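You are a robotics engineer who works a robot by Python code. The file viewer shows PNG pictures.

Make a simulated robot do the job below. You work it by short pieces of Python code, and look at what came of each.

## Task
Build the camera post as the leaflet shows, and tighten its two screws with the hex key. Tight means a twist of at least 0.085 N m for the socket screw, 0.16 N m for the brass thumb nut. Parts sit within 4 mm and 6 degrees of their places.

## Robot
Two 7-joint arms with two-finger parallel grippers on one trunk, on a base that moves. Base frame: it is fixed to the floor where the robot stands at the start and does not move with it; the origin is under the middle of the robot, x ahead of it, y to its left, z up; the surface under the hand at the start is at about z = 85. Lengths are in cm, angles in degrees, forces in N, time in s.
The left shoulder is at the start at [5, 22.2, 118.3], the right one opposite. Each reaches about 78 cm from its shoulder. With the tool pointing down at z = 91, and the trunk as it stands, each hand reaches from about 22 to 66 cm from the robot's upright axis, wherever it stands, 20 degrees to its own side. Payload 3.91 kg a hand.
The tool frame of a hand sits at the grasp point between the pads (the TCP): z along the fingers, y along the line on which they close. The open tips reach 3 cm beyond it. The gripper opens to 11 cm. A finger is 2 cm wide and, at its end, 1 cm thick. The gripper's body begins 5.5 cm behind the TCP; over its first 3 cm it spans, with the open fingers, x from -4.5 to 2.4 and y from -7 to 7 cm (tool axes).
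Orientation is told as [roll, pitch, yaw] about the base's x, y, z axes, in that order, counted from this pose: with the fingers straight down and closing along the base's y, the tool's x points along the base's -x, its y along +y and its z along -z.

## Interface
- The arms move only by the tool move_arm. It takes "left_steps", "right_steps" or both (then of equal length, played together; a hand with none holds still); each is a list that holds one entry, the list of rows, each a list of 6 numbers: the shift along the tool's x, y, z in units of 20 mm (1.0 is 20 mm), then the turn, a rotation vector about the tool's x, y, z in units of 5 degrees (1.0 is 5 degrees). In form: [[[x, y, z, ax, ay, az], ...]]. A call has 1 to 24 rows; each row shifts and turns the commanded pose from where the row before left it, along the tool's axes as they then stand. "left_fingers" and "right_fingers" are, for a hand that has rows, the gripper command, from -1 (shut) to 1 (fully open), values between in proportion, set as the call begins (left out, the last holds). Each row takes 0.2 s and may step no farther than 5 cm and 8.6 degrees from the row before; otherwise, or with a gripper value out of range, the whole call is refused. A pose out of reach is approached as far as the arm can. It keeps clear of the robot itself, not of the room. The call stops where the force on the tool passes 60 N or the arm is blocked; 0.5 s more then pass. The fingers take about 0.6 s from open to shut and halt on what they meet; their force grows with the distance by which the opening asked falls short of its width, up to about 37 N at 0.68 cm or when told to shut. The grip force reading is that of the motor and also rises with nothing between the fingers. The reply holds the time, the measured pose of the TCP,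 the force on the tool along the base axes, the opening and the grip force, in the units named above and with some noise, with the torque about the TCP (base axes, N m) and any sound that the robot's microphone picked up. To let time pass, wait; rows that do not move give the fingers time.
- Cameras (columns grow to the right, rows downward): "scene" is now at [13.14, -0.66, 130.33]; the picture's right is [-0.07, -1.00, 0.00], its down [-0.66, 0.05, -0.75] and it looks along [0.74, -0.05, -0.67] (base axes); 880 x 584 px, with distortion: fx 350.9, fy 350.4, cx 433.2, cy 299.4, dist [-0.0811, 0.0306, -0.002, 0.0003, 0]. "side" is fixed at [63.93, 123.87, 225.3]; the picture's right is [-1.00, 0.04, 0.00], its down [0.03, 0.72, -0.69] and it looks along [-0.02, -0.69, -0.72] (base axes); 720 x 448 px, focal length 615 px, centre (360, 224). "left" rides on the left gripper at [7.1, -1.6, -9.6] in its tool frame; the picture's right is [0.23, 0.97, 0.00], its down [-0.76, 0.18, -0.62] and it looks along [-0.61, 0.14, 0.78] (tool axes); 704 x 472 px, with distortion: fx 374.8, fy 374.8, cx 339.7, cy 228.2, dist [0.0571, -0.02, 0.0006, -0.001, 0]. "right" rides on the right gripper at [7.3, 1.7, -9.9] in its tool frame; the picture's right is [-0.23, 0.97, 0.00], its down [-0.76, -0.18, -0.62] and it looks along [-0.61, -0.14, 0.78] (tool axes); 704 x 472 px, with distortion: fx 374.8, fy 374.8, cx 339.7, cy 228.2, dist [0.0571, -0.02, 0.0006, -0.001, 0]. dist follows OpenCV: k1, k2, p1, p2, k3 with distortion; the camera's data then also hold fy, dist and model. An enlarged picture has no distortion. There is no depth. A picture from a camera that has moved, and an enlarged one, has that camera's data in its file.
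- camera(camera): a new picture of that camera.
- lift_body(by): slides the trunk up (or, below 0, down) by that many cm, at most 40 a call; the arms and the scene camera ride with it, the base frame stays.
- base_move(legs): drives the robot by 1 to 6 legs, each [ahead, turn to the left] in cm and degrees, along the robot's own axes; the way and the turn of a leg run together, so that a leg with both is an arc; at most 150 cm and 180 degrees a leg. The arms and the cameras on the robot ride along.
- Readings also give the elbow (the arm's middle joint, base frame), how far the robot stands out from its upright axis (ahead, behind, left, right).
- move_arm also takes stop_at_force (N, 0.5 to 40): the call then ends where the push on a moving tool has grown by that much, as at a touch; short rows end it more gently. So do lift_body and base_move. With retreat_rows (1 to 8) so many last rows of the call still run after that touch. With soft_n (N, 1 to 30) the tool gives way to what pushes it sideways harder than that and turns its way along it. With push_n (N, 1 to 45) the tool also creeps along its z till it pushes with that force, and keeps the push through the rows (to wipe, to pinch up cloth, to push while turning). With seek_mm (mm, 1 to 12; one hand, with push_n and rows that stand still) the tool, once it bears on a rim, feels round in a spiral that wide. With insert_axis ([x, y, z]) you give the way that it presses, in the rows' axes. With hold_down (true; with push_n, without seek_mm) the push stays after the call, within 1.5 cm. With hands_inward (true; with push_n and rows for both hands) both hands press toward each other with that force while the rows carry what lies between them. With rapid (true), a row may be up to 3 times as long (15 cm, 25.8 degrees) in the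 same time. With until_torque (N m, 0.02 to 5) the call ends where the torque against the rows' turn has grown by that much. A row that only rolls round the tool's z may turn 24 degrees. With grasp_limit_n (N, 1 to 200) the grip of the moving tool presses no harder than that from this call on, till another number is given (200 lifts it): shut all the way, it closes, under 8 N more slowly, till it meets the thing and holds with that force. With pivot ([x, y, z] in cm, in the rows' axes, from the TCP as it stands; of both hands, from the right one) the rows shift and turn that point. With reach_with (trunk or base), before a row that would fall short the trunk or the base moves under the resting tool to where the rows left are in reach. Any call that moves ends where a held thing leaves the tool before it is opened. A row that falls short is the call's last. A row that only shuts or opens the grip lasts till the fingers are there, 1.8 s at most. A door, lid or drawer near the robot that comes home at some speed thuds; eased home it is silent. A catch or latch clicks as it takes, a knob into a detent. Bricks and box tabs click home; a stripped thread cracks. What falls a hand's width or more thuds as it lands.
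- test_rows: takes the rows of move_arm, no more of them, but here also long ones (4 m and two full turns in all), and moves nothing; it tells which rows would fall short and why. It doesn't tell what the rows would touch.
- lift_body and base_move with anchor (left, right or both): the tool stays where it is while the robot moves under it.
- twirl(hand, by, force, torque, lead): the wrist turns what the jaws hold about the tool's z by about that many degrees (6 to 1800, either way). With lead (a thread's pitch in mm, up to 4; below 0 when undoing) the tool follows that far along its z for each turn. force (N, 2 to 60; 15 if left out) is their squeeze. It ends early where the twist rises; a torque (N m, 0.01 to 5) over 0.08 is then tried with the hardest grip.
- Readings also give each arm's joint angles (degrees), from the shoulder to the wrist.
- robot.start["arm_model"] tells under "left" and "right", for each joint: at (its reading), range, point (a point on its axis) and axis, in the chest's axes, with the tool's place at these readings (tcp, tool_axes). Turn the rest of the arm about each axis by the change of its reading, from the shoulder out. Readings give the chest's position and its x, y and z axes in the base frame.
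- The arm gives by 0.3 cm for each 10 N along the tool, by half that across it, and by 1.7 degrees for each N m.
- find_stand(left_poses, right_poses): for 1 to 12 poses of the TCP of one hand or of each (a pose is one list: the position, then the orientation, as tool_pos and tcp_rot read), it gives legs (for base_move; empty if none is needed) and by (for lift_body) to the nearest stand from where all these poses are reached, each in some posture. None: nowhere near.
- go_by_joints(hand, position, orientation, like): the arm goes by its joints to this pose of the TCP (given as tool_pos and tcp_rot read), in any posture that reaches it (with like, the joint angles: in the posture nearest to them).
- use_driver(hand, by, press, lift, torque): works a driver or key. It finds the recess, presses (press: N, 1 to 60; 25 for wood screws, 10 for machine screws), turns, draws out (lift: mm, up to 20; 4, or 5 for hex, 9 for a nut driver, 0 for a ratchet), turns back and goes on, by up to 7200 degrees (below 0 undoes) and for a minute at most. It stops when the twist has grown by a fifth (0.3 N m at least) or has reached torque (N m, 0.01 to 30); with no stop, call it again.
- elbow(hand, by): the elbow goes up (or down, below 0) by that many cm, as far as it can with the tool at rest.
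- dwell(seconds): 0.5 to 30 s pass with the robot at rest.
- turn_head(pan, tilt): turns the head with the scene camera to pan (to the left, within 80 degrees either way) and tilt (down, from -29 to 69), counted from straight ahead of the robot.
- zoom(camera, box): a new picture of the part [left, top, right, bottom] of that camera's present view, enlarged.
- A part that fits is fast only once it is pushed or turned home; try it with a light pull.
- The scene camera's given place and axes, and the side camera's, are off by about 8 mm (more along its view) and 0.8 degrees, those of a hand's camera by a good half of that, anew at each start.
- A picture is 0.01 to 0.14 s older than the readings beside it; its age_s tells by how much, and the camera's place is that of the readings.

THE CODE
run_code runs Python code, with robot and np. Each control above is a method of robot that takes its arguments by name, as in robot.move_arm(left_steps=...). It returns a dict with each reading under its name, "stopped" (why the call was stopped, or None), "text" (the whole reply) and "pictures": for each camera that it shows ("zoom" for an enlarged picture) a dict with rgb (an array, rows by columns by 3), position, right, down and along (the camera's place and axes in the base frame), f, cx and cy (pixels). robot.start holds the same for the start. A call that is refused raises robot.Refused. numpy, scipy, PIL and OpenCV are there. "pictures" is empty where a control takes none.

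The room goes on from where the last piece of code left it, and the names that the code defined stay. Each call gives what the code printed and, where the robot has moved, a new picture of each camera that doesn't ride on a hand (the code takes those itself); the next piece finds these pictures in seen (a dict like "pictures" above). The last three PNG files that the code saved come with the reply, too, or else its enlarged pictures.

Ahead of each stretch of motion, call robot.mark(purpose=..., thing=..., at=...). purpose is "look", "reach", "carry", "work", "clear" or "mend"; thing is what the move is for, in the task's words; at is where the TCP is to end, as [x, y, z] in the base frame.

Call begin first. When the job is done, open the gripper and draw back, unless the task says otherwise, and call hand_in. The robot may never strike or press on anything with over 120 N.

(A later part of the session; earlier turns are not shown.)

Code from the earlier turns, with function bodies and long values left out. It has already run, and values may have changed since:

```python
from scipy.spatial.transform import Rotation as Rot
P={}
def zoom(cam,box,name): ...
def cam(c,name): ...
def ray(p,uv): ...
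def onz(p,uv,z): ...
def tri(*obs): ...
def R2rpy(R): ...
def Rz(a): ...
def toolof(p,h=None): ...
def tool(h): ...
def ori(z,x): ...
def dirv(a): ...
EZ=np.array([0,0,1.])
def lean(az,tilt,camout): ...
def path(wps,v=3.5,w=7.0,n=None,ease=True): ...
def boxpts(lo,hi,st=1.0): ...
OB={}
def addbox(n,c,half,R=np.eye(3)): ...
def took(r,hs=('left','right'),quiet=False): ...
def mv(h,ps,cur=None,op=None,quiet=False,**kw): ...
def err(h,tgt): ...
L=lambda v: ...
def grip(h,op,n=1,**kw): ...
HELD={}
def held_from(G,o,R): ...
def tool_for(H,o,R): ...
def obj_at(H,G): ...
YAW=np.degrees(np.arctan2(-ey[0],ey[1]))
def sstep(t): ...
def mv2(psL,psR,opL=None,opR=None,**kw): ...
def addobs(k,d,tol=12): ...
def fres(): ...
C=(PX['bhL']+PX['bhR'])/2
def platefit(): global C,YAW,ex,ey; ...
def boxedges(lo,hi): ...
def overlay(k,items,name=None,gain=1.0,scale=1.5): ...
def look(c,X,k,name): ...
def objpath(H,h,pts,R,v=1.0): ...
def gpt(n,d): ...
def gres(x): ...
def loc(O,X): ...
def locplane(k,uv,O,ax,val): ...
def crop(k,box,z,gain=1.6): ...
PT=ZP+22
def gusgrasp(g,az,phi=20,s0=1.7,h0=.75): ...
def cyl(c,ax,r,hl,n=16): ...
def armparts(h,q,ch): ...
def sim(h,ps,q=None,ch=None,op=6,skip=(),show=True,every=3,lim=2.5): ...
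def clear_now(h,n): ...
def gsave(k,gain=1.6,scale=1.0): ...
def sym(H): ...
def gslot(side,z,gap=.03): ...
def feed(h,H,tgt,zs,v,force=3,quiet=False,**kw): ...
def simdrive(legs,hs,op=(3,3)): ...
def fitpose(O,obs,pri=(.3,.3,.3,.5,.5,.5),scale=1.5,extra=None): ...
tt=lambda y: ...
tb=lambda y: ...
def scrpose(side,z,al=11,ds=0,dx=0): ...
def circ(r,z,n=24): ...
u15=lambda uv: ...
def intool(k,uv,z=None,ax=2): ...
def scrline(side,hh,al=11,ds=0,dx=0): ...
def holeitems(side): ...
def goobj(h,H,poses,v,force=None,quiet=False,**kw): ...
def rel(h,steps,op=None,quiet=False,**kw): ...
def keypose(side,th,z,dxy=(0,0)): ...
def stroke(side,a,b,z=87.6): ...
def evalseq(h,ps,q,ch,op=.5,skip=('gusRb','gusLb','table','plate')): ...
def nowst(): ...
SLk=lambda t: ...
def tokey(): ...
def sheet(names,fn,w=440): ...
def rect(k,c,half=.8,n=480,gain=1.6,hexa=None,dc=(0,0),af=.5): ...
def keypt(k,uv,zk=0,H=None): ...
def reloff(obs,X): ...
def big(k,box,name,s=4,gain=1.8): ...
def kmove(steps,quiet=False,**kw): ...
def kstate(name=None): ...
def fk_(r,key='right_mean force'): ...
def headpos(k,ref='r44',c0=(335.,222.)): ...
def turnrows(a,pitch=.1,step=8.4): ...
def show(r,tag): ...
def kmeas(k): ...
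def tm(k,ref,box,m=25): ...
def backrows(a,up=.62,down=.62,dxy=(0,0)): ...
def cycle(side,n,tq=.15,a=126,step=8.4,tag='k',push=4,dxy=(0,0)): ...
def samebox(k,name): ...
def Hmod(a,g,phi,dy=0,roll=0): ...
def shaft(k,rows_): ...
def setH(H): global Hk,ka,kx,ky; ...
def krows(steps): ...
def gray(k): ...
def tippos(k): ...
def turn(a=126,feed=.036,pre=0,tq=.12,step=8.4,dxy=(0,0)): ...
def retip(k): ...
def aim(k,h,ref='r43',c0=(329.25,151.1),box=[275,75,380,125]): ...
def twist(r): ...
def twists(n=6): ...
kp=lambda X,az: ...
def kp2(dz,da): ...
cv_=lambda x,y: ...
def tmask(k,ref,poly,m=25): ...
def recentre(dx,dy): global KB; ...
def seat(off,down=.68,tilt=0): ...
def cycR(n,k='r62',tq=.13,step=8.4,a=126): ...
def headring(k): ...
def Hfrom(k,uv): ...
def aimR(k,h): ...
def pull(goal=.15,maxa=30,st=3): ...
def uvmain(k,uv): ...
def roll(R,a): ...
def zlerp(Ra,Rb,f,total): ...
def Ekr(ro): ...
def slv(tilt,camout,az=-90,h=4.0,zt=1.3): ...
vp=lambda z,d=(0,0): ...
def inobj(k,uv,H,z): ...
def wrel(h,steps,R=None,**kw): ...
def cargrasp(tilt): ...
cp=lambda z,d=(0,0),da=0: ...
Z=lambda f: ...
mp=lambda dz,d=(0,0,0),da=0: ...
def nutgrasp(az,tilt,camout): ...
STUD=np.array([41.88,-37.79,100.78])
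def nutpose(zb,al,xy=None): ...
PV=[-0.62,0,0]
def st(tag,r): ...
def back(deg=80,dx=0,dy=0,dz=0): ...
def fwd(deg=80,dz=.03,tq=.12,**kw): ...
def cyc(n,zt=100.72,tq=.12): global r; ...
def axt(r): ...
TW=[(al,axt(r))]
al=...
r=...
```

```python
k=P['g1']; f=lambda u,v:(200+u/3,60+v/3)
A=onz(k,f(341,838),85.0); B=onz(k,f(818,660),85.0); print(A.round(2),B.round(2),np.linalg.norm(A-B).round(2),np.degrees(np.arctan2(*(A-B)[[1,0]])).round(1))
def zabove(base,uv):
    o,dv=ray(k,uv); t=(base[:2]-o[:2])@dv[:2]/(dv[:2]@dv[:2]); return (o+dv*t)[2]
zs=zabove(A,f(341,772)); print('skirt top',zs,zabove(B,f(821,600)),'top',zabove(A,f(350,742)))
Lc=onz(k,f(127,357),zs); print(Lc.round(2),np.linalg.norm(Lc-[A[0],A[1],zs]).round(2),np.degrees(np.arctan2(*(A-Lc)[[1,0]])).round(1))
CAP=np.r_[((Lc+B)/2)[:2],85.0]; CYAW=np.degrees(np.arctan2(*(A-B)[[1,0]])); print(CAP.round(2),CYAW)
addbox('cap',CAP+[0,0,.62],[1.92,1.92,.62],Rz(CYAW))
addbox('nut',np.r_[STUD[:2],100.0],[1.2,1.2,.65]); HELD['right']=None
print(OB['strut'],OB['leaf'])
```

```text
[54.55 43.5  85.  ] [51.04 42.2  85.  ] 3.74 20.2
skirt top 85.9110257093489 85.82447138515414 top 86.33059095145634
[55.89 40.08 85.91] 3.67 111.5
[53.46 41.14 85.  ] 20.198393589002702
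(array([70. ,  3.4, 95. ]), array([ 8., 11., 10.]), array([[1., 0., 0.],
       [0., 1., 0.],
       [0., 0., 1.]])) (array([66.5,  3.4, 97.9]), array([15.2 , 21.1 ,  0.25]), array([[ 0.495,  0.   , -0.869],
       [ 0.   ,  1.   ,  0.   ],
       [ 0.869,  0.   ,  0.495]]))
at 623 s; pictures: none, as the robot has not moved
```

```python
GL=tool('left'); GR=tool('right')
def capgrasp(tilt):
    Rc=lean(CYAW+90,tilt,True); e=dirv(CYAW+90)
    tip=CAP-e*0.45+[0,0,np.sin(np.radians(tilt))+.14]
    return (tip-Rc[:,2]*3,Rc)
for tilt in (18,24):
    gc=capgrasp(tilt); Rc=gc[1]; hvC=(gc[0]-Rc[:,2]*3.5,Rc)
    ps2=path([GL,(np.array([54,20,98.]),lean(90,tilt+2,True)),(gc[0]-Rc[:,2]*7+[0,-4,0],lean(105,tilt,True)),hvC])
    print('tilt',tilt); q2=sim('left',ps2+[gc],op=5.5,skip=('table',),every=4,lim=4)
    Hc=held_from(gc,CAP,Rz(CYAW))
    pl=tool_for(Hc,np.r_[C[:2],PT-.8],Rz(YAW)); hv=(pl[0]+[0,0,1.8],pl[1])
    ps3=path([gc,(gc[0]+[0,-1,5],Rc),(np.array([55,22,102.]),lean(95,tilt,True)),(np.array([53,-5,112.]),lean(88,tilt,True)),(hv[0]+[0.3,6,2],pl[1]),hv],v=4)
    q3=sim('left',ps3+[pl],q=q2,op=3.7,skip=('table','cap'),every=3,lim=4)
```

```text
tilt 18
0 [52.3  7.6 99. ] [ 60.  86. -79. 134.  86. -52. -22.] elb [ 44.  43. 122.] err 0.00
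4 [54.  20.7 97.9] [ 58. 106. -83. 129.  97. -51. -45.] elb [ 36.  47. 128.] err 0.00
8 [52.9 34.5 96.3] [ 59. 121. -95. 117. 112. -46. -71.] elb [ 29.  47. 131.] err 0.00
12 [52.9 42.6 91.6] [  64.  119. -109.  101.  121.  -42.  -83.] elb [ 30.  48. 129.] err 0.00
13 [53.3 41.6 88.3] [  65.  114. -115.   99.  122.  -37.  -83.] elb [ 32.  48. 128.] err 0.00
close: {('body', 'strut'): (2.92, 2), ('fing', 'cap'): (0.83, 13)} joint margin (10, 4, 0)
0 [53.3 41.4 90.4] [  64.  117. -110.  102.  120.  -39.  -81.] elb [ 31.  48. 129.] err 0.00
3 [53.9 34.8 97.6] [ 58. 122. -92. 116. 112. -48. -67.] elb [ 29.  47. 131.] err 0.00
6 [ 55.   22.5 101.8] [ 55. 111. -73. 129. 102. -56. -43.] elb [ 35.  47. 130.] err 0.00
9 [ 54.6  11.8 106.6] [ 59.  91. -57. 134.  96. -73. -18.] elb [ 43.  44. 124.] err 0.00
12 [ 53.6   0.9 110.7] [ 68.  61. -55. 129.  92. -91.   2.] elb [ 53.  34. 119.] err 0.00
15 [ 52.2 -10.2 112.7] [ 77.  37. -62. 117.  86. -95.  12.] elb [ 57.  22. 120.] err 0.00
18 [ 49.6 -21.7 113.7] [ 84.  15. -68.  98.  81. -94.  18.] elb [ 56.  10. 122.] err 0.00
21 [ 48.1 -33.  113.7] [ 88.  -6. -72.  69.  77. -89.  13.] elb [ 51.   0. 124.] err 0.00
24 [ 47.9 -37.  110.3] [ 87. -14. -76.  56.  77. -83.   8.] elb [ 49.  -3. 123.] err 0.00
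close: {('fing', 'strut'): (3.79, 8), ('fing', 'post'): (0.31, 24), ('fing', 'car'): (3.94, 24)} joint margin (8, 2, 23)
tilt 24
0 [52.3  7.6 99. ] [ 60.  86. -79. 134.  86. -51. -23.] elb [ 44.  43. 122.] err 0.00
4 [54.  21.  97.9] [ 57. 108. -85. 127. 106. -46. -55.] elb [ 35.  47. 128.] err 0.00
8 [52.6 35.1 96.2] [ 61. 122. -99. 113. 123. -46. -84.] elb [ 28.  48. 131.] err 0.00
12 [52.7 43.2 91.5] [  68.  120. -113.   97.  132.  -44.  -95.] elb [ 29.  48. 128.] err 0.00
13 [53.2 41.9 88.3] [  71.  115. -120.   95.  133.  -39.  -96.] elb [ 31.  48. 127.] err 0.00
close: {('body', 'strut'): (2.89, 2), ('fing', 'cap'): (0.83, 13)} joint margin (10, 4, 0)
0 [53.2 41.6 90.4] [  68.  118. -114.   98.  131.  -41.  -93.] elb [ 30.  48. 128.] err 0.00
3 [53.8 35.1 97.5] [ 59. 123. -95. 114. 123. -46. -78.] elb [ 29.  47. 131.] err 0.00
6 [ 55.   22.8 101.7] [ 53. 114. -75. 127. 110. -50. -53.] elb [ 34.  47. 131.] err 0.00
9 [ 54.6  12.  106.4] [ 54.  96. -57. 134. 101. -64. -24.] elb [ 41.  45. 126.] err 0.00
12 [ 53.7   1.2 110.7] [ 63.  66. -51. 131.  92. -84.  -2.] elb [ 51.  36. 119.] err 0.00
15 [ 52.2 -10.  112.6] [ 73.  40. -58. 120.  84. -91.  11.] elb [ 56.  24. 118.] err 0.00
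18 [ 49.7 -21.4 113.7] [ 79.  18. -65. 103.  77. -91.  18.] elb [ 56.  12. 120.] err 0.00
21 [ 48.  -32.7 113.7] [ 84.  -3. -69.  77.  72. -86.  15.] elb [ 52.   2. 122.] err 0.00
24 [ 47.9 -36.7 110.2] [ 83. -10. -72.  65.  71. -80.  11.] elb [ 50.  -1. 121.] err 0.00
close: {('fing', 'strut'): (3.8, 8), ('fing', 'post'): (0.31, 24), ('fing', 'car'): (3.94, 24)} joint margin (10, 4, 9)
at 623 s; pictures: none, as the robot has not moved
```

```python
TILT=22; gc=capgrasp(TILT); Rc=gc[1]; hvC=(gc[0]-Rc[:,2]*3.5,Rc)
psL=path([GL,(np.array([53.5,20,98.]),lean(90,TILT+2,True)),(gc[0]-Rc[:,2]*7+[0,-4,0],lean(105,TILT,True)),hvC])
restR=(np.array([31.,-51.,112.]),ori(-EZ,dirv(-10)))
psR=path([GR,(GR[0]+[-0.1,0,4.5],GR[1]),(GR[0]+[-2.5,-3,8],ori(-EZ,dirv(16))),restR],v=3.0,n=len(psL)-2)
sim('right',psR,op=3.7,skip=('stud',),every=3,lim=3); sim('left',psL,op=5.5,skip=('table',),show=False,lim=4)
print(len(psL),len(psR))
```

```text
0 [ 42.5 -37.3 104.5] [ 102.   48. -107.  105.  -84.   81.    4.] elb [ 17. -49. 128.] err 0.00
3 [ 40.6 -39.5 110.8] [ 109.   53. -104.  106.  -78.   89.    7.] elb [ 14. -50. 130.] err 0.00
6 [ 36.4 -44.7 111.7] [ 112.   64. -105.  107.  -79.   92.   11.] elb [  8. -50. 129.] err 0.00
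9 [ 31.7 -50.2 112. ] [ 115.   74. -107.  106.  -81.   96.   13.] elb [  3. -50. 128.] err 0.00
10 [ 31. -51. 112.] [ 116.   75. -107.  105.  -82.   96.   13.] elb [  2. -50. 128.] err 0.00
close: {('body', 'post'): (2.26, 0), ('fing', 'car'): (1.13, 0), ('fing', 'shelf'): (2.55, 0), ('fing', 'camp'): (0.88, 0), ('fing', 'post'): (1.69, 0), ('fing', 'nut'): (0.84, 0)} joint margin (19, 6, 9)
close: {('body', 'strut'): (3.3, 2), ('fing', 'cap'): (2.3, 12)} joint margin (10, 4, 0)
13 11
at 623 s; pictures: none, as the robot has not moved
```

```python
robot.mark(purpose='clear',thing='brass thumb nut',at=L(GR[0]))
r=grip('right',3.7)
robot.mark(purpose='reach',thing='black cap',at=L(hvC[0]))
r=mv2(psL,psR)
print(err('left',hvC))
cam('left','g2'); look('side',[53.4,42,87],6,'g3'); look('scene',STUD+[2,0,1],6,'g4')
```

```text
right pos [42.54, -37.32, 103.04] F [-0.4, -1.1, -0.6] M [-0.02, -0.01, -0.01] open 3.73 grip 0.2 q [100.5, 47.8, -107.4, 105.2, -85.4, 79.0, 4.9] elb [16.77, -49.01, 127.21]
t 623.2 stopped None chest [13.14, 0.94, 124.08] {'left_mean force': [0.08, -0.36, 0.41], 'right_mean force': [-0.28, -0.01, 0.85], "right joints allow a turn about the tool's z of": [170.0, -170.0], 'stops so far': 1}
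left pos [52.92, 42.98, 91.71] F [-0.1, -0.1, -0.1] M [-0.02, 0.03, 0.01] open 5.52 grip 0.1 q [68.6, 121.1, -110.5, 98.9, 126.3, -45.8, -89.6] elb [27.93, 47.73, 127.55]
right pos [30.97, -50.88, 112.07] F [-0.2, 0.2, 0.1] M [0.02, -0.01, -0.02] open 3.73 grip 0.0 q [114.5, 75.0, -103.7, 105.3, -81.7, 98.0, 12.8] elb [2.54, -50.1, 126.7]
t 626.2 stopped None chest [13.06, 0.97, 123.23] {"left joints allow a turn about the tool's z of": [90.0, -280.0], "right joints allow a turn about the tool's z of": [160.0, -180.0], 'stops so far': 1}
(array([ 0.21, -0.11,  0.11]), array([-0.24, -0.2 , -0.11]))
at 626 s; pictures: scene, side, g2.png, g3.png, g4.png
```

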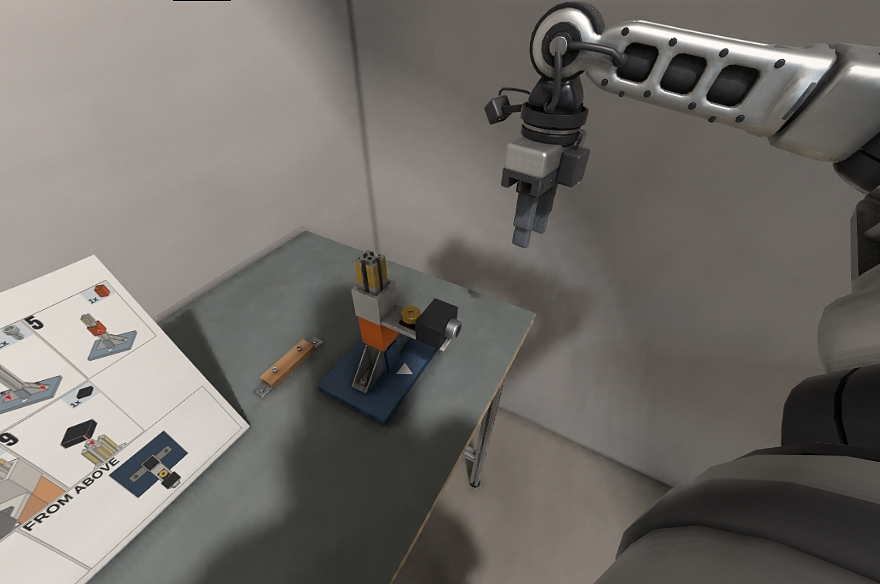

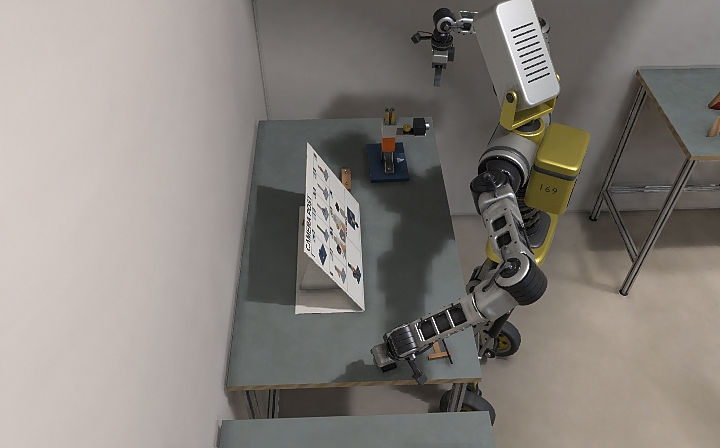

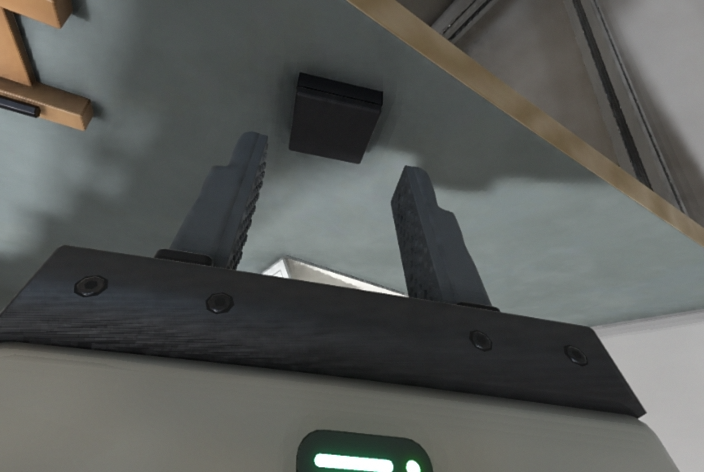

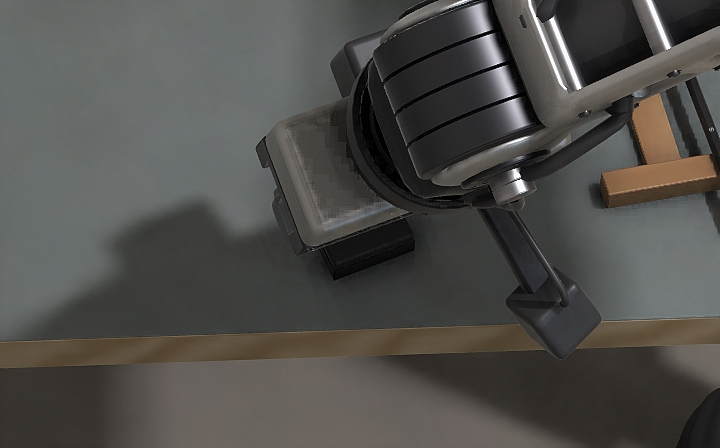

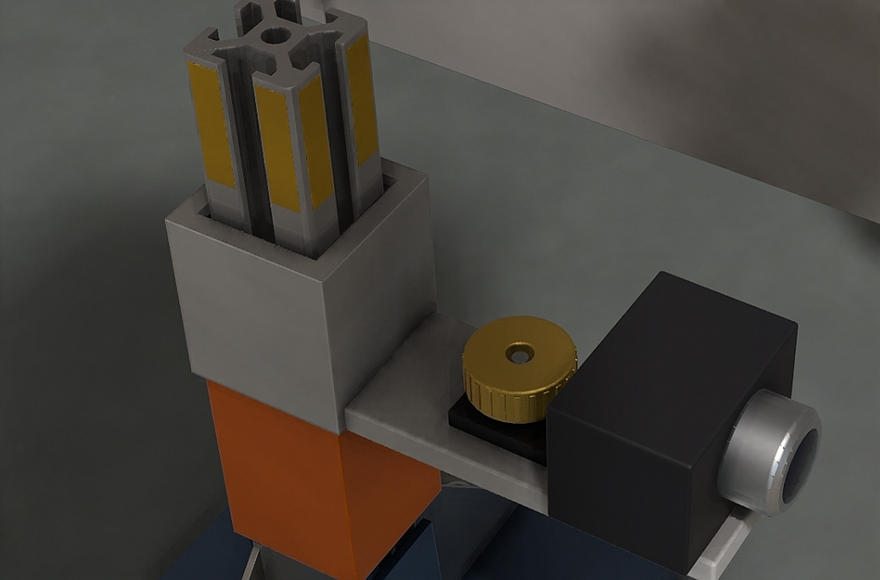

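```python
zoom('left',[265,55,415,175],'g5')
Ecap=boxedges([-1.86,-1.86,0],[1.86,1.86,.86])+boxedges([-1.8,-1.8,1.3],[1.8,1.8,1.3])
overlay('g5',[((CAP,Rz(CYAW)),Ecap,(255,0,0))],gain=2.5)
zoom('scene',[0,360,220,510],'g6')
```

```text
at 626 s; pictures: g5_o.png, g6.png
```

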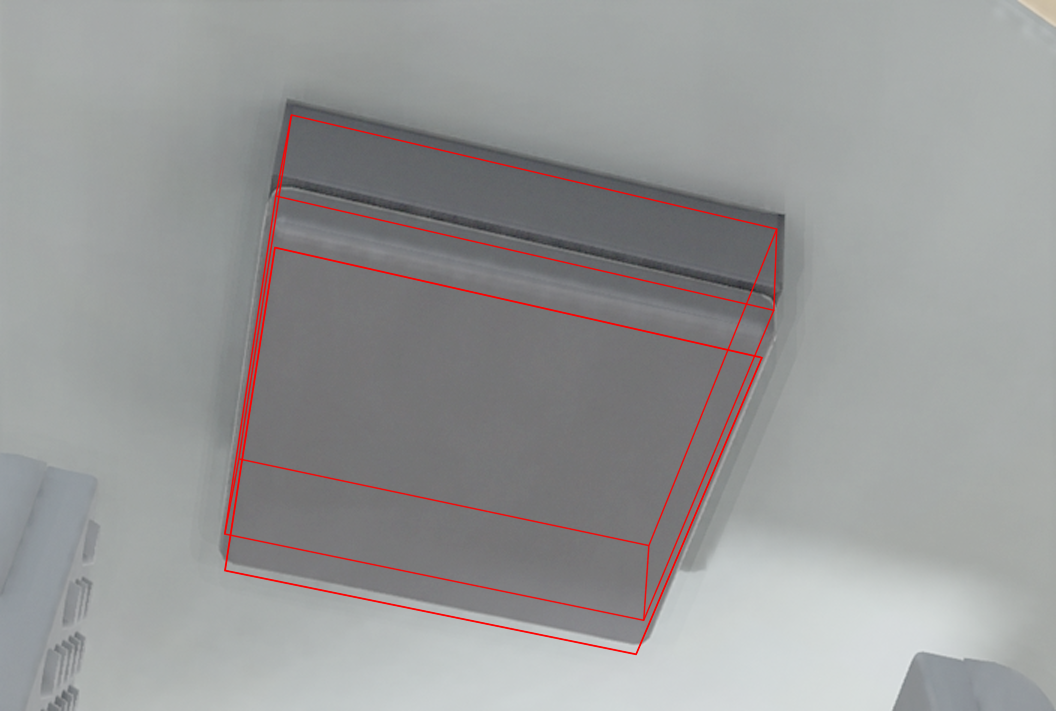

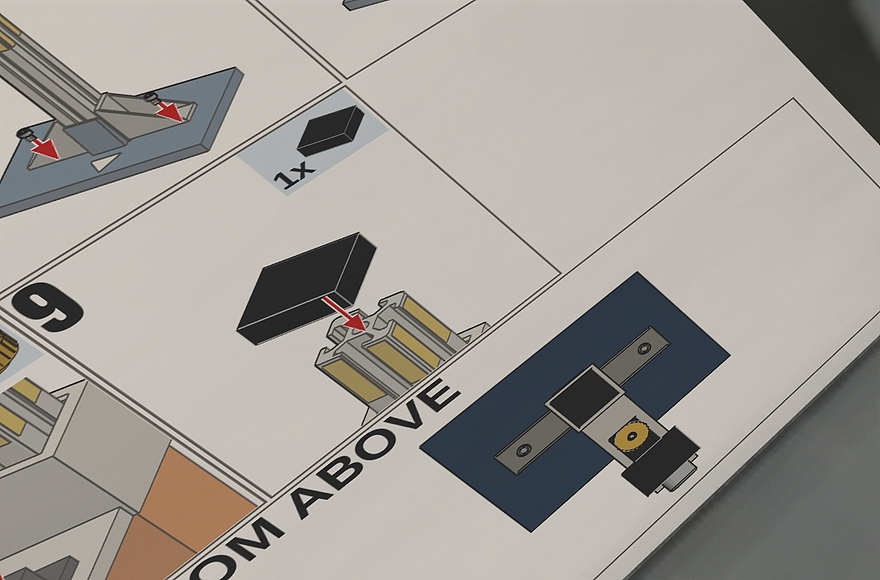

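```python
obs=[('g5',lambda e:np.array([-e[0],e[0],0]),(287,99)),('g5',lambda e:np.array([e[0],e[0],0]),(785,214)),
     ('g5',lambda e:np.array([-e[0],e[0],e[1]]),(272,178)),('g5',lambda e:np.array([e[0],e[0],e[1]]),(783,290)),
     ('g5',lambda e:np.array([-1.85,-1.85,1.22]),(218,560)),('g5',lambda e:np.array([1.85,-1.85,1.22]),(648,648))]
Oc=fitpose((CAP,Rz(CYAW)),obs,pri=(.3,.3,.06,.2,.2,2),extra=(np.array([1.88,.85]),np.array([.03,.05])))
print(Oc[0].round(2),np.degrees(np.arctan2(Oc[1][1,0],Oc[1][0,0])).round(2))
GL=toolof(P['g2'],'left'); print(GL[0].round(2))
```

```text
fit [-0.007  0.176  0.078 -0.068  0.003  0.413  1.883  0.818] +- [0.011 0.06  0.056 0.195 0.186 0.224 0.011 0.021] res [-0.1  0.3  0.1  0.  -0.2 -0.7 -0.3  1.2  1.9  0.3 -1.2 -1.8  0.1 -1. ]
[53.4  41.31 85.08] 20.61
[52.99 42.89 91.65]
at 626 s; pictures: none, as the robot has not moved
```

```python
CAP0=CAP.copy(); CAP=np.array([Oc[0][0],Oc[0][1],85.08]); CYAW=20.5
gc=capgrasp(TILT)
robot.mark(purpose='reach',thing='black cap',at=L(gc[0]))
d=gc[0]-GL[0]; rvv=np.degrees(Rot.from_matrix(gc[1]@GL[1].T).as_rotvec()); print(d.round(2),rvv.round(2))
r=wrel('left',[np.r_[d*.35,rvv*.5],np.r_[d*.4,rvv*.5],np.r_[d*.17,0,0,0],np.r_[d*.08,0,0,0]],R=GL[1],op=4.9)
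cam('left','g7'); G=toolof(P['g7'],'left'); print((G[0]-gc[0]).round(2))
overlay('g7',[((CAP,Rz(CYAW)),Ecap,(255,0,0))],gain=2.5)
```

```text
[ 0.17 -0.96 -3.28] [0.24 0.2  0.41]
left pos [53.09, 42.06, 88.47] F [-0.2, -0.3, 0.7] M [0.01, -0.01, -0.03] open 4.91 grip 0.0 q [70.1, 116.7, -116.8, 97.4, 126.8, -40.0, -89.6] elb [30.31, 47.89, 126.26]
t 627.4 stopped None chest [13.06, 0.96, 123.23] {"left joints allow a turn about the tool's z of": [90.0, -280.0], 'stops so far': 1}
[-0.01  0.18 -0.01]
at 627 s; pictures: scene, side, g7_o.png
```

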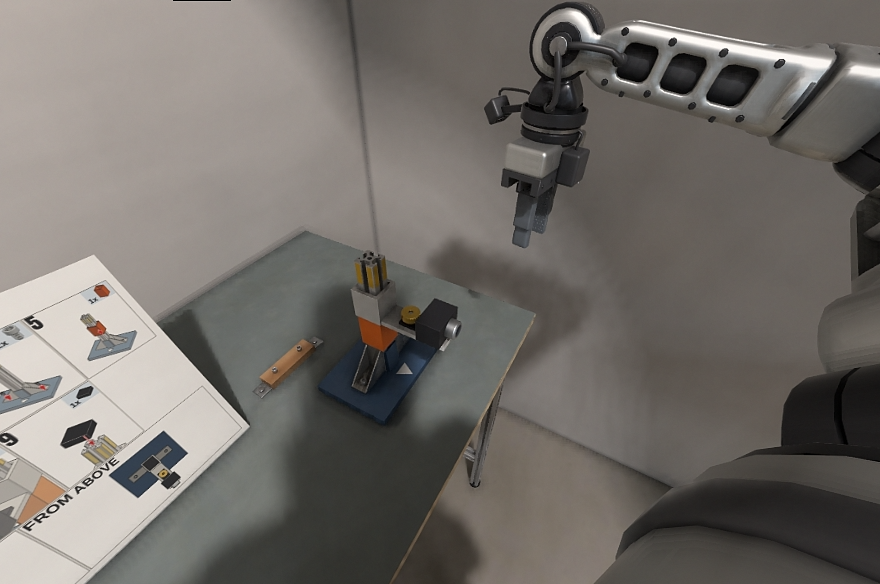

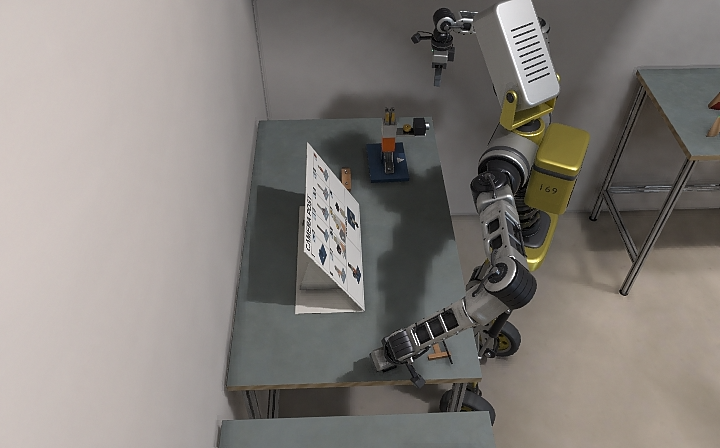

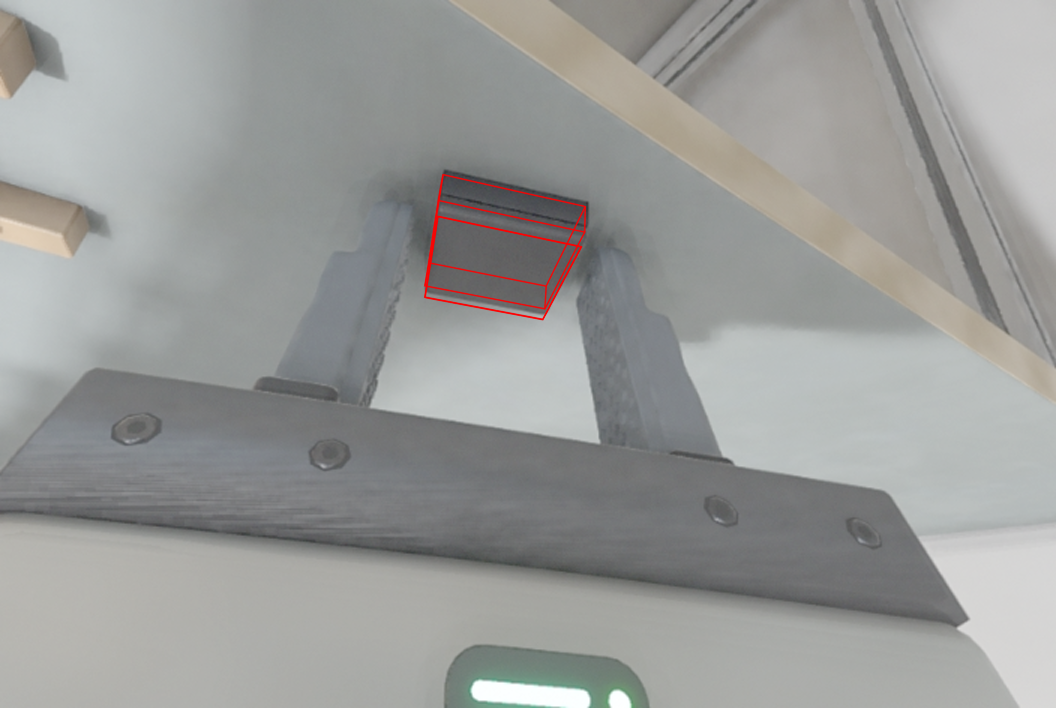

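```python
r=grip('left',0,grasp_limit_n=30)
cam('left','g8'); zoom('left',[265,100,415,220],'g9'); G=toolof(P['g8'],'left')
overlay('g9',[((CAP,Rz(CYAW)),Ecap,(255,0,0))],gain=2.5); print(G[0].round(2))
```

```text
left pos [53.08, 42.06, 88.47] F [-0.7, -0.1, 0.5] M [-0.03, 0.02, 0.01] open 3.72 grip 29.5 q [70.1, 116.7, -116.8, 97.5, 126.8, -40.0, -89.6] elb [30.31, 47.89, 126.26]
t 628.2 stopped None chest [13.06, 0.97, 123.23] {'left_mean force': [-0.07, 0.17, 0.13], 'right_mean force': [-0.26, -0.18, -0.33], "left joints allow a turn about the tool's z of": [90.0, -280.0], 'stops so far': 1}
[53.14 42.11 88.36]
at 628 s; pictures: scene, side, g8.png, g9_o.png
```

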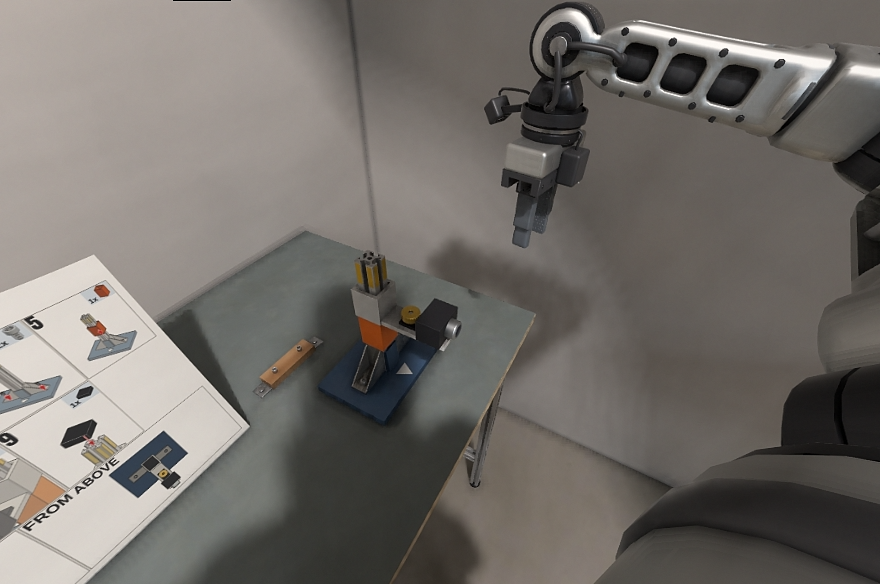

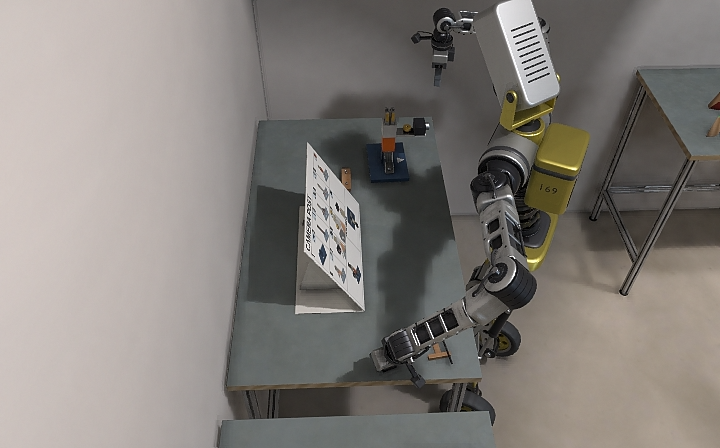

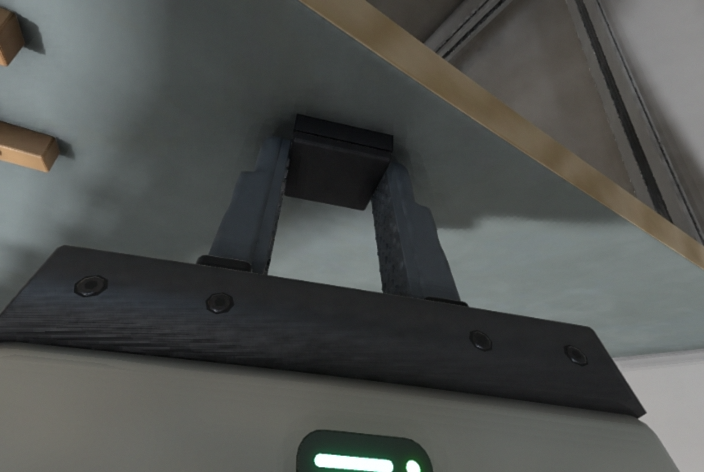

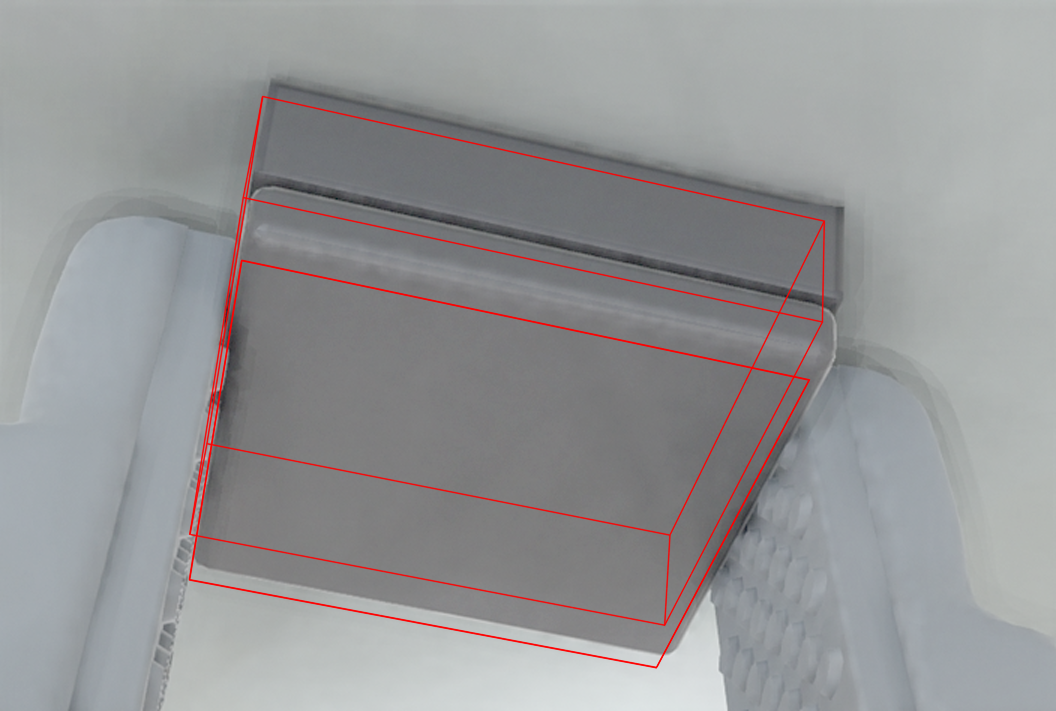

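```python
Ecap=boxedges([-1.9,-1.9,0],[1.9,1.9,.82])+boxedges([-1.85,-1.85,1.25],[1.85,1.85,1.25])
obs=[('g9',[-1.9,1.9,0],(271,78)),('g9',[1.9,1.9,0],(844,207)),('g9',[-1.9,1.9,.82],(253,178)),('g9',[1.9,1.9,.82],(842,302)),
     ('g9',[-1.85,-1.85,1.22],(194,563)),('g9',[1.85,-1.85,1.22],(675,658))]
Oc=fitpose((CAP,Rz(CYAW)),obs,pri=(.3,.3,.12,.2,.2,1))
print(Oc[0].round(2),R2rpy(Oc[1]).round(1))
Hc=held_from(G,Oc[0],Oc[1]); print(Hc[0].round(2))
HELD['left']=boxpts([-1.9,-1.9,0],[1.9,1.9,1.3])@Hc[1].T+Hc[0]; OB.pop('cap',None)
pl=tool_for(Hc,np.r_[C[:2],PT-.8],Rz(YAW)); hvP=(pl[0]+[0,0,1.7],pl[1])
psL=path([G,(G[0]+[0,-1,5],G[1]),(np.array([54.5,22,102.]),lean(95,TILT,True)),(np.array([53,-5,111.5]),lean(88,TILT,True)),(hvP[0]+[0.3,6,1.6],pl[1]),hvP],v=4.2)
print(len(psL)); q3=sim('left',psL,op=3.7,skip=('table',),every=3,lim=4)
```

```text
fit [ 0.074  0.051 -0.061 -0.058 -0.034  0.095] +- [0.009 0.034 0.029 0.181 0.178 0.206] res [-0.6  1.1  0.6  0.3 -0.8 -1.6  1.1  0.9  1.   1.  -1.4 -2.2]
[53.45 41.38 85.02] [-179.9    0.  -159.4]
[0.5  0.03 3.4 ]
23
0 [53.1 41.9 90.6] [  68.  119. -112.  100.  125.  -43.  -87.] elb [ 29.  48. 127.] err 0.00
3 [53.7 34.8 97.8] [ 61. 124. -93. 116. 118. -49. -73.] elb [ 28.  47. 130.] err 0.00
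6 [ 54.5  21.9 102.1] [ 56. 113. -73. 130. 107. -54. -47.] elb [ 34.  47. 129.] err 0.00
9 [ 54.2  10.6 106.8] [ 58.  91. -56. 135.  99. -70. -18.] elb [ 43.  44. 124.] err 0.00
12 [ 53.3  -0.9 110.7] [ 68.  59. -53. 129.  91. -89.   2.] elb [ 53.  33. 118.] err 0.00
15 [ 51.8 -12.6 112.4] [ 77.  34. -61. 115.  84. -93.  14.] elb [ 57.  20. 118.] err 0.00
18 [ 49.  -24.6 113.4] [ 83.  11. -67.  95.  78. -91.  18.] elb [ 56.   8. 120.] err 0.00
21 [ 47.9 -35.4 112.5] [ 87.  -9. -71.  66.  75. -85.  11.] elb [ 51.  -1. 122.] err 0.00
22 [ 47.8 -36.7 112. ] [ 87. -12. -72.  61.  75. -84.  10.] elb [ 50.  -2. 123.] err 0.00
close: {('fing', 'post'): (1.14, 22), ('held', 'post'): (0.9, 22)} joint margin (9, 4, 9)
at 628 s; pictures: none, as the robot has not moved
```

```python
robot.mark(purpose='carry',thing='black cap',at=L(hvP[0]))
r=mv('left',psL,cur=G)
print(err('left',hvP))
cam('left','h1'); zoom('left',[255,50,425,220],'h2'); G=toolof(P['h1'],'left')
Epost=boxedges([-1.5,-1.5,-3],[1.5,1.5,0]); PO=(np.r_[C[:2],PT],Rz(YAW))
overlay('h2',[(obj_at(Hc,G),Ecap,(255,0,0)),(PO,Epost,(0,255,0))],gain=2.0)
look('scene',np.r_[C[:2],PT],7,'h3'); look('side',np.r_[C[:2],PT],10,'h4')
```

```text
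left pos [47.86, -36.78, 111.92] F [-0.6, 0.1, -0.3] M [0.02, 0.01, -0.01] open 3.72 grip 29.4 q [87.2, -12.1, -71.7, 60.8, 74.1, -83.7, 9.8] elb [49.5, -1.75, 122.59]
t 633.3 stopped None chest [13.06, 0.98, 123.27] {"left joints allow a turn about the tool's z of": [180.0, -170.0], 'stops so far': 1}
(array([ 0.02, -0.1 , -0.24]), array([ 0.02, -0.25,  0.22]))
at 633 s; pictures: scene, side, h2_o.png, h3.png, h4.png
```

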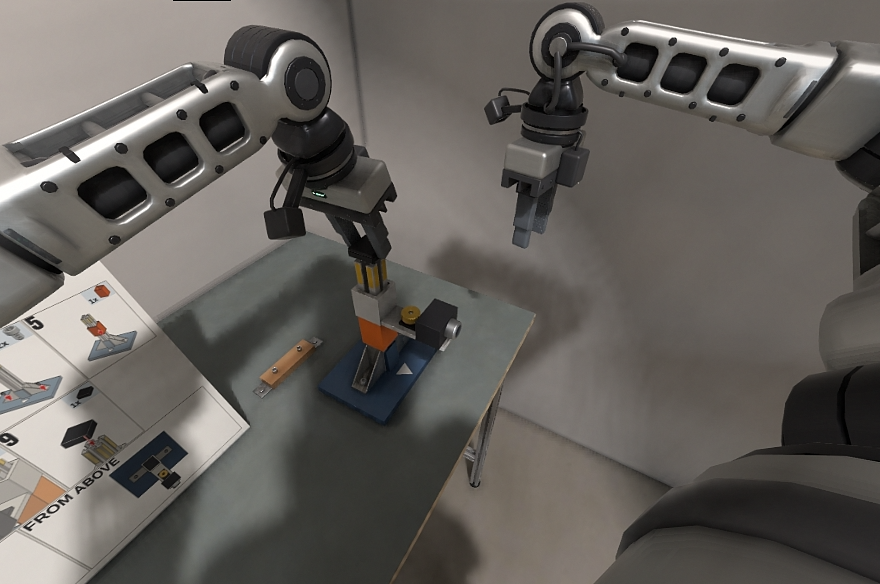

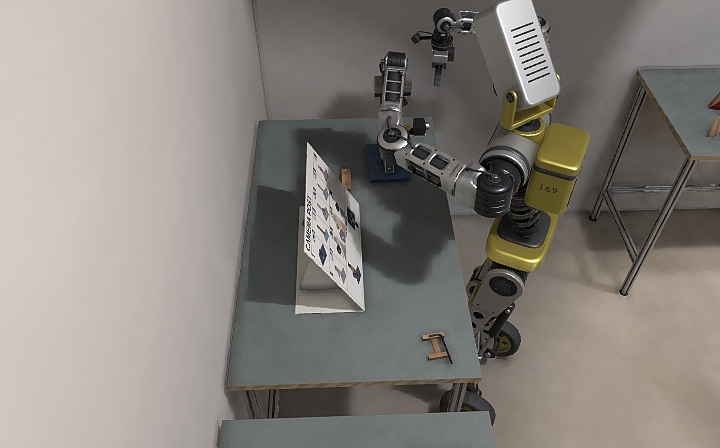

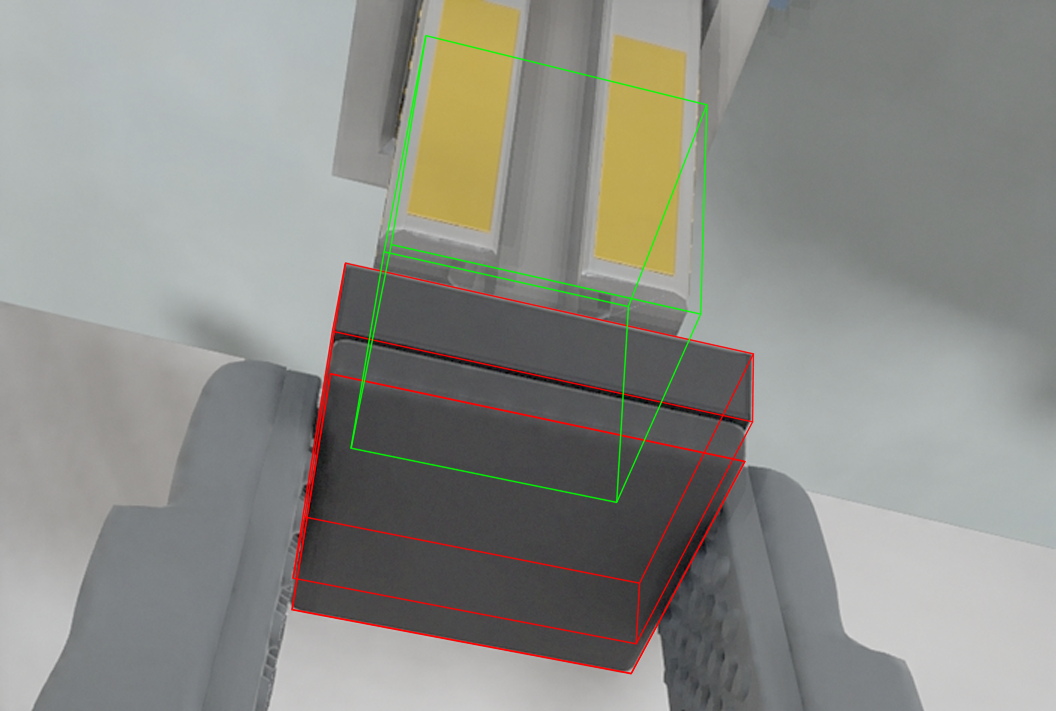

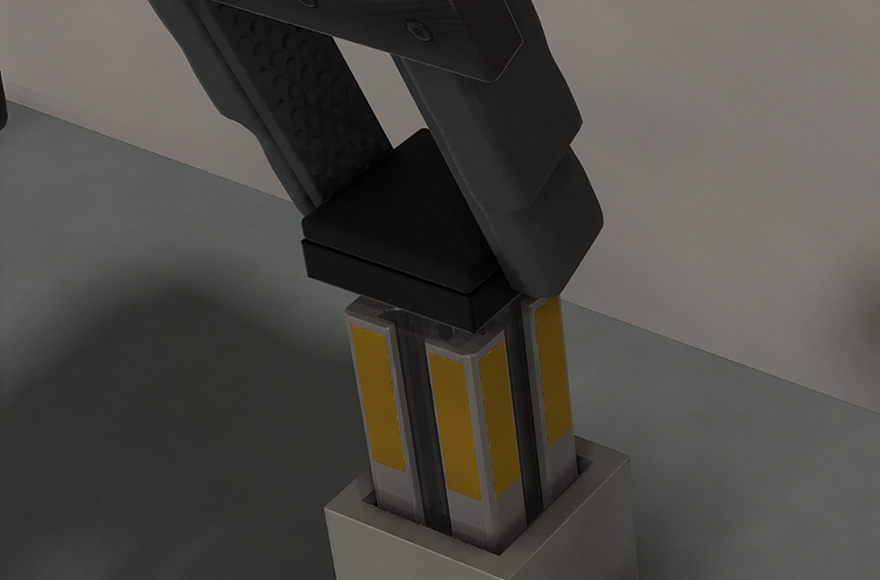

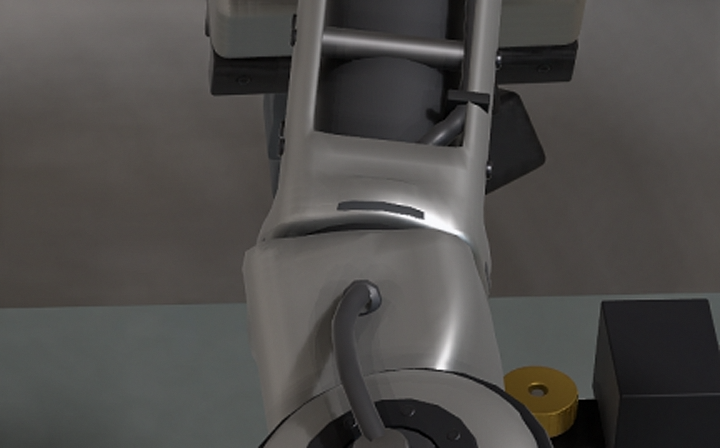

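```python
look('scene',np.r_[C[:2],PT+.3],14,'h5'); zoom('left',[280,75,400,150],'h6')
big('h5',(0,0,880,580),'h5b',1.5,2.2); big('h6',(0,0,704,P['h6']['rgb'].shape[0]),'h6b',1.5,2.0)
```

```text
at 633 s; pictures: h6.png, h5b.png, h6b.png
```

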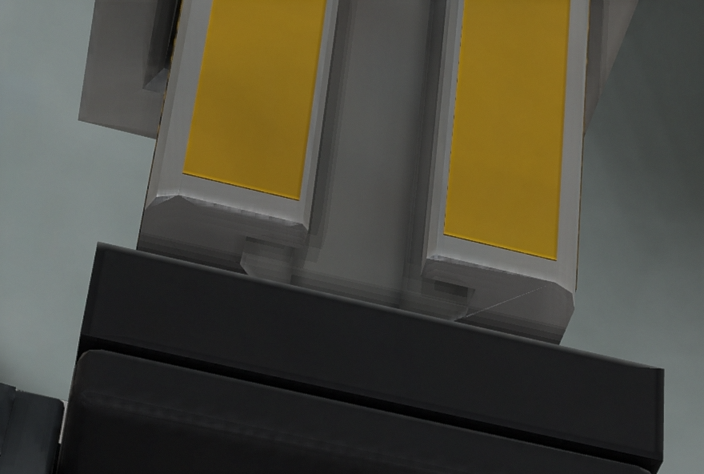

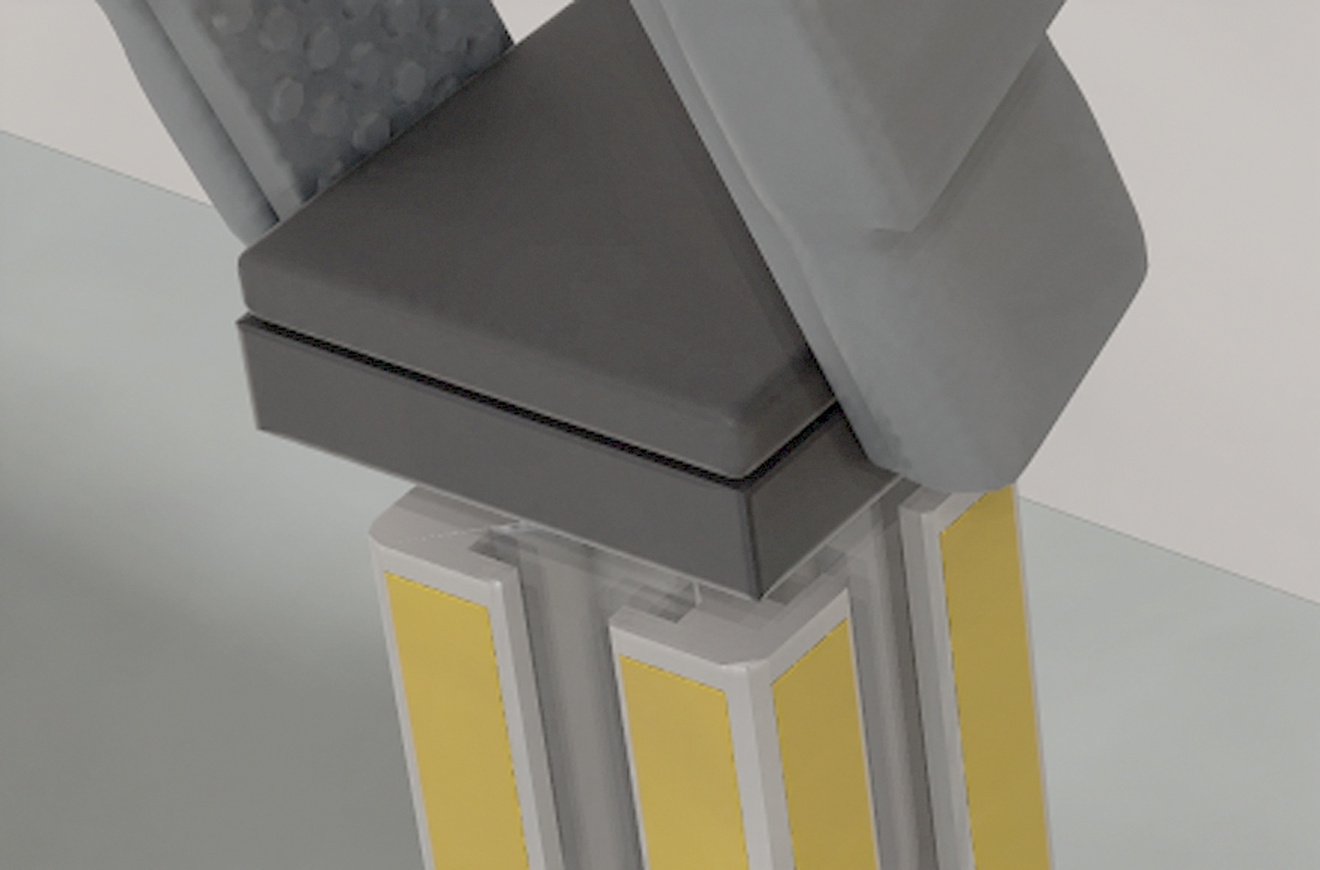

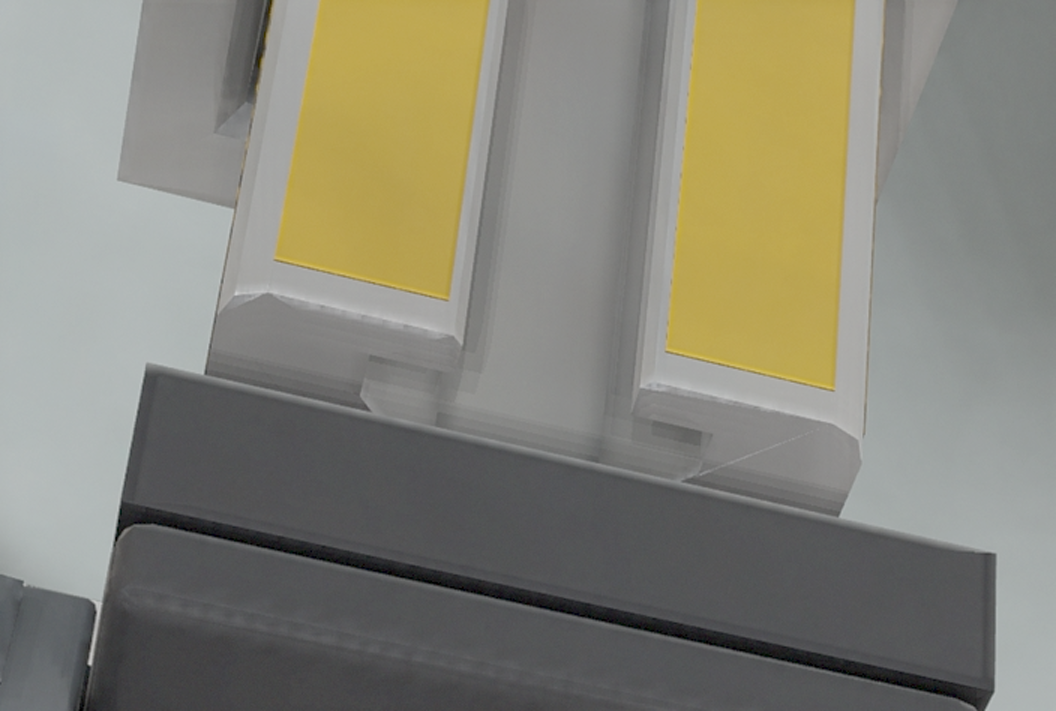

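```python
def t2(a,b):
    X,res=tri((P['h6'],u15(a)),(P['h5'],u15(b))); return Rz(YAW).T@(X-np.r_[C[:2],PT]),res
pts={'capA(-x)':((146,363),(759,601)),'capB(+x)':((997,554),(257,430)),'capA2':((121,503),(748,491)),'capB2':((994,697),(237,322)),
 's1':((274,259),(724,691)),'s2':((450,299),(620,656)),'s3':((667,351),(488,606)),'s4':((835,389),(384,571))}
Q={}
for n,(a,b) in pts.items():
    Q[n],res=t2(a,b); print(n,Q[n].round(3),res)
cm=(Q['capA(-x)']+Q['capB(+x)'])/2; sm=np.mean([Q[s] for s in('s1','s2','s3','s4')],0)
print('cap centre',(cm-[0,1.9,0]).round(3),'post centre',(sm-[0,1.51,0]).round(3))
print('yaw cap',np.degrees(np.arctan2(*(Q['capB(+x)']-Q['capA(-x)'])[[1,0]])).round(2),'post',np.degrees(np.arctan2(*(Q['s4']-Q['s1'])[[1,0]])).round(2))
print('roll cap',np.degrees(np.arctan2(*(Q['capB(+x)']-Q['capA(-x)'])[[2,0]])).round(2),'post',np.degrees(np.arctan2(*(Q['s4']-Q['s1'])[[2,0]])).round(2))
o,R=obj_at(Hc,G); print((Rz(YAW).T@(o-np.r_[C[:2],PT])).round(2),np.degrees(Rot.from_matrix(Rz(YAW).T@R).as_rotvec()).round(2))
```

```text
capA(-x) [-1.882  1.607  0.594] [0.089, 0.089]
capB(+x) [1.979 1.551 0.545] [0.087, 0.087]
capA2 [-1.876  1.556  1.361] [0.089, 0.089]
capB2 [1.993 1.513 1.331] [0.071, 0.071]
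s1 [-1.414  1.499 -0.309] [0.09, 0.09]
s2 [-0.605  1.474 -0.34 ] [0.089, 0.089]
s3 [ 0.41   1.472 -0.317] [0.095, 0.095]
s4 [ 1.207  1.485 -0.31 ] [0.093, 0.093]
cap centre [ 0.048 -0.321  0.569] post centre [-0.1   -0.027 -0.319]
yaw cap -0.83 post -0.32
roll cap -0.72 post -0.0
[ 0.03 -0.1   0.66] [ 0.01 -0.25  0.22]
at 633 s; pictures: none, as the robot has not moved
```

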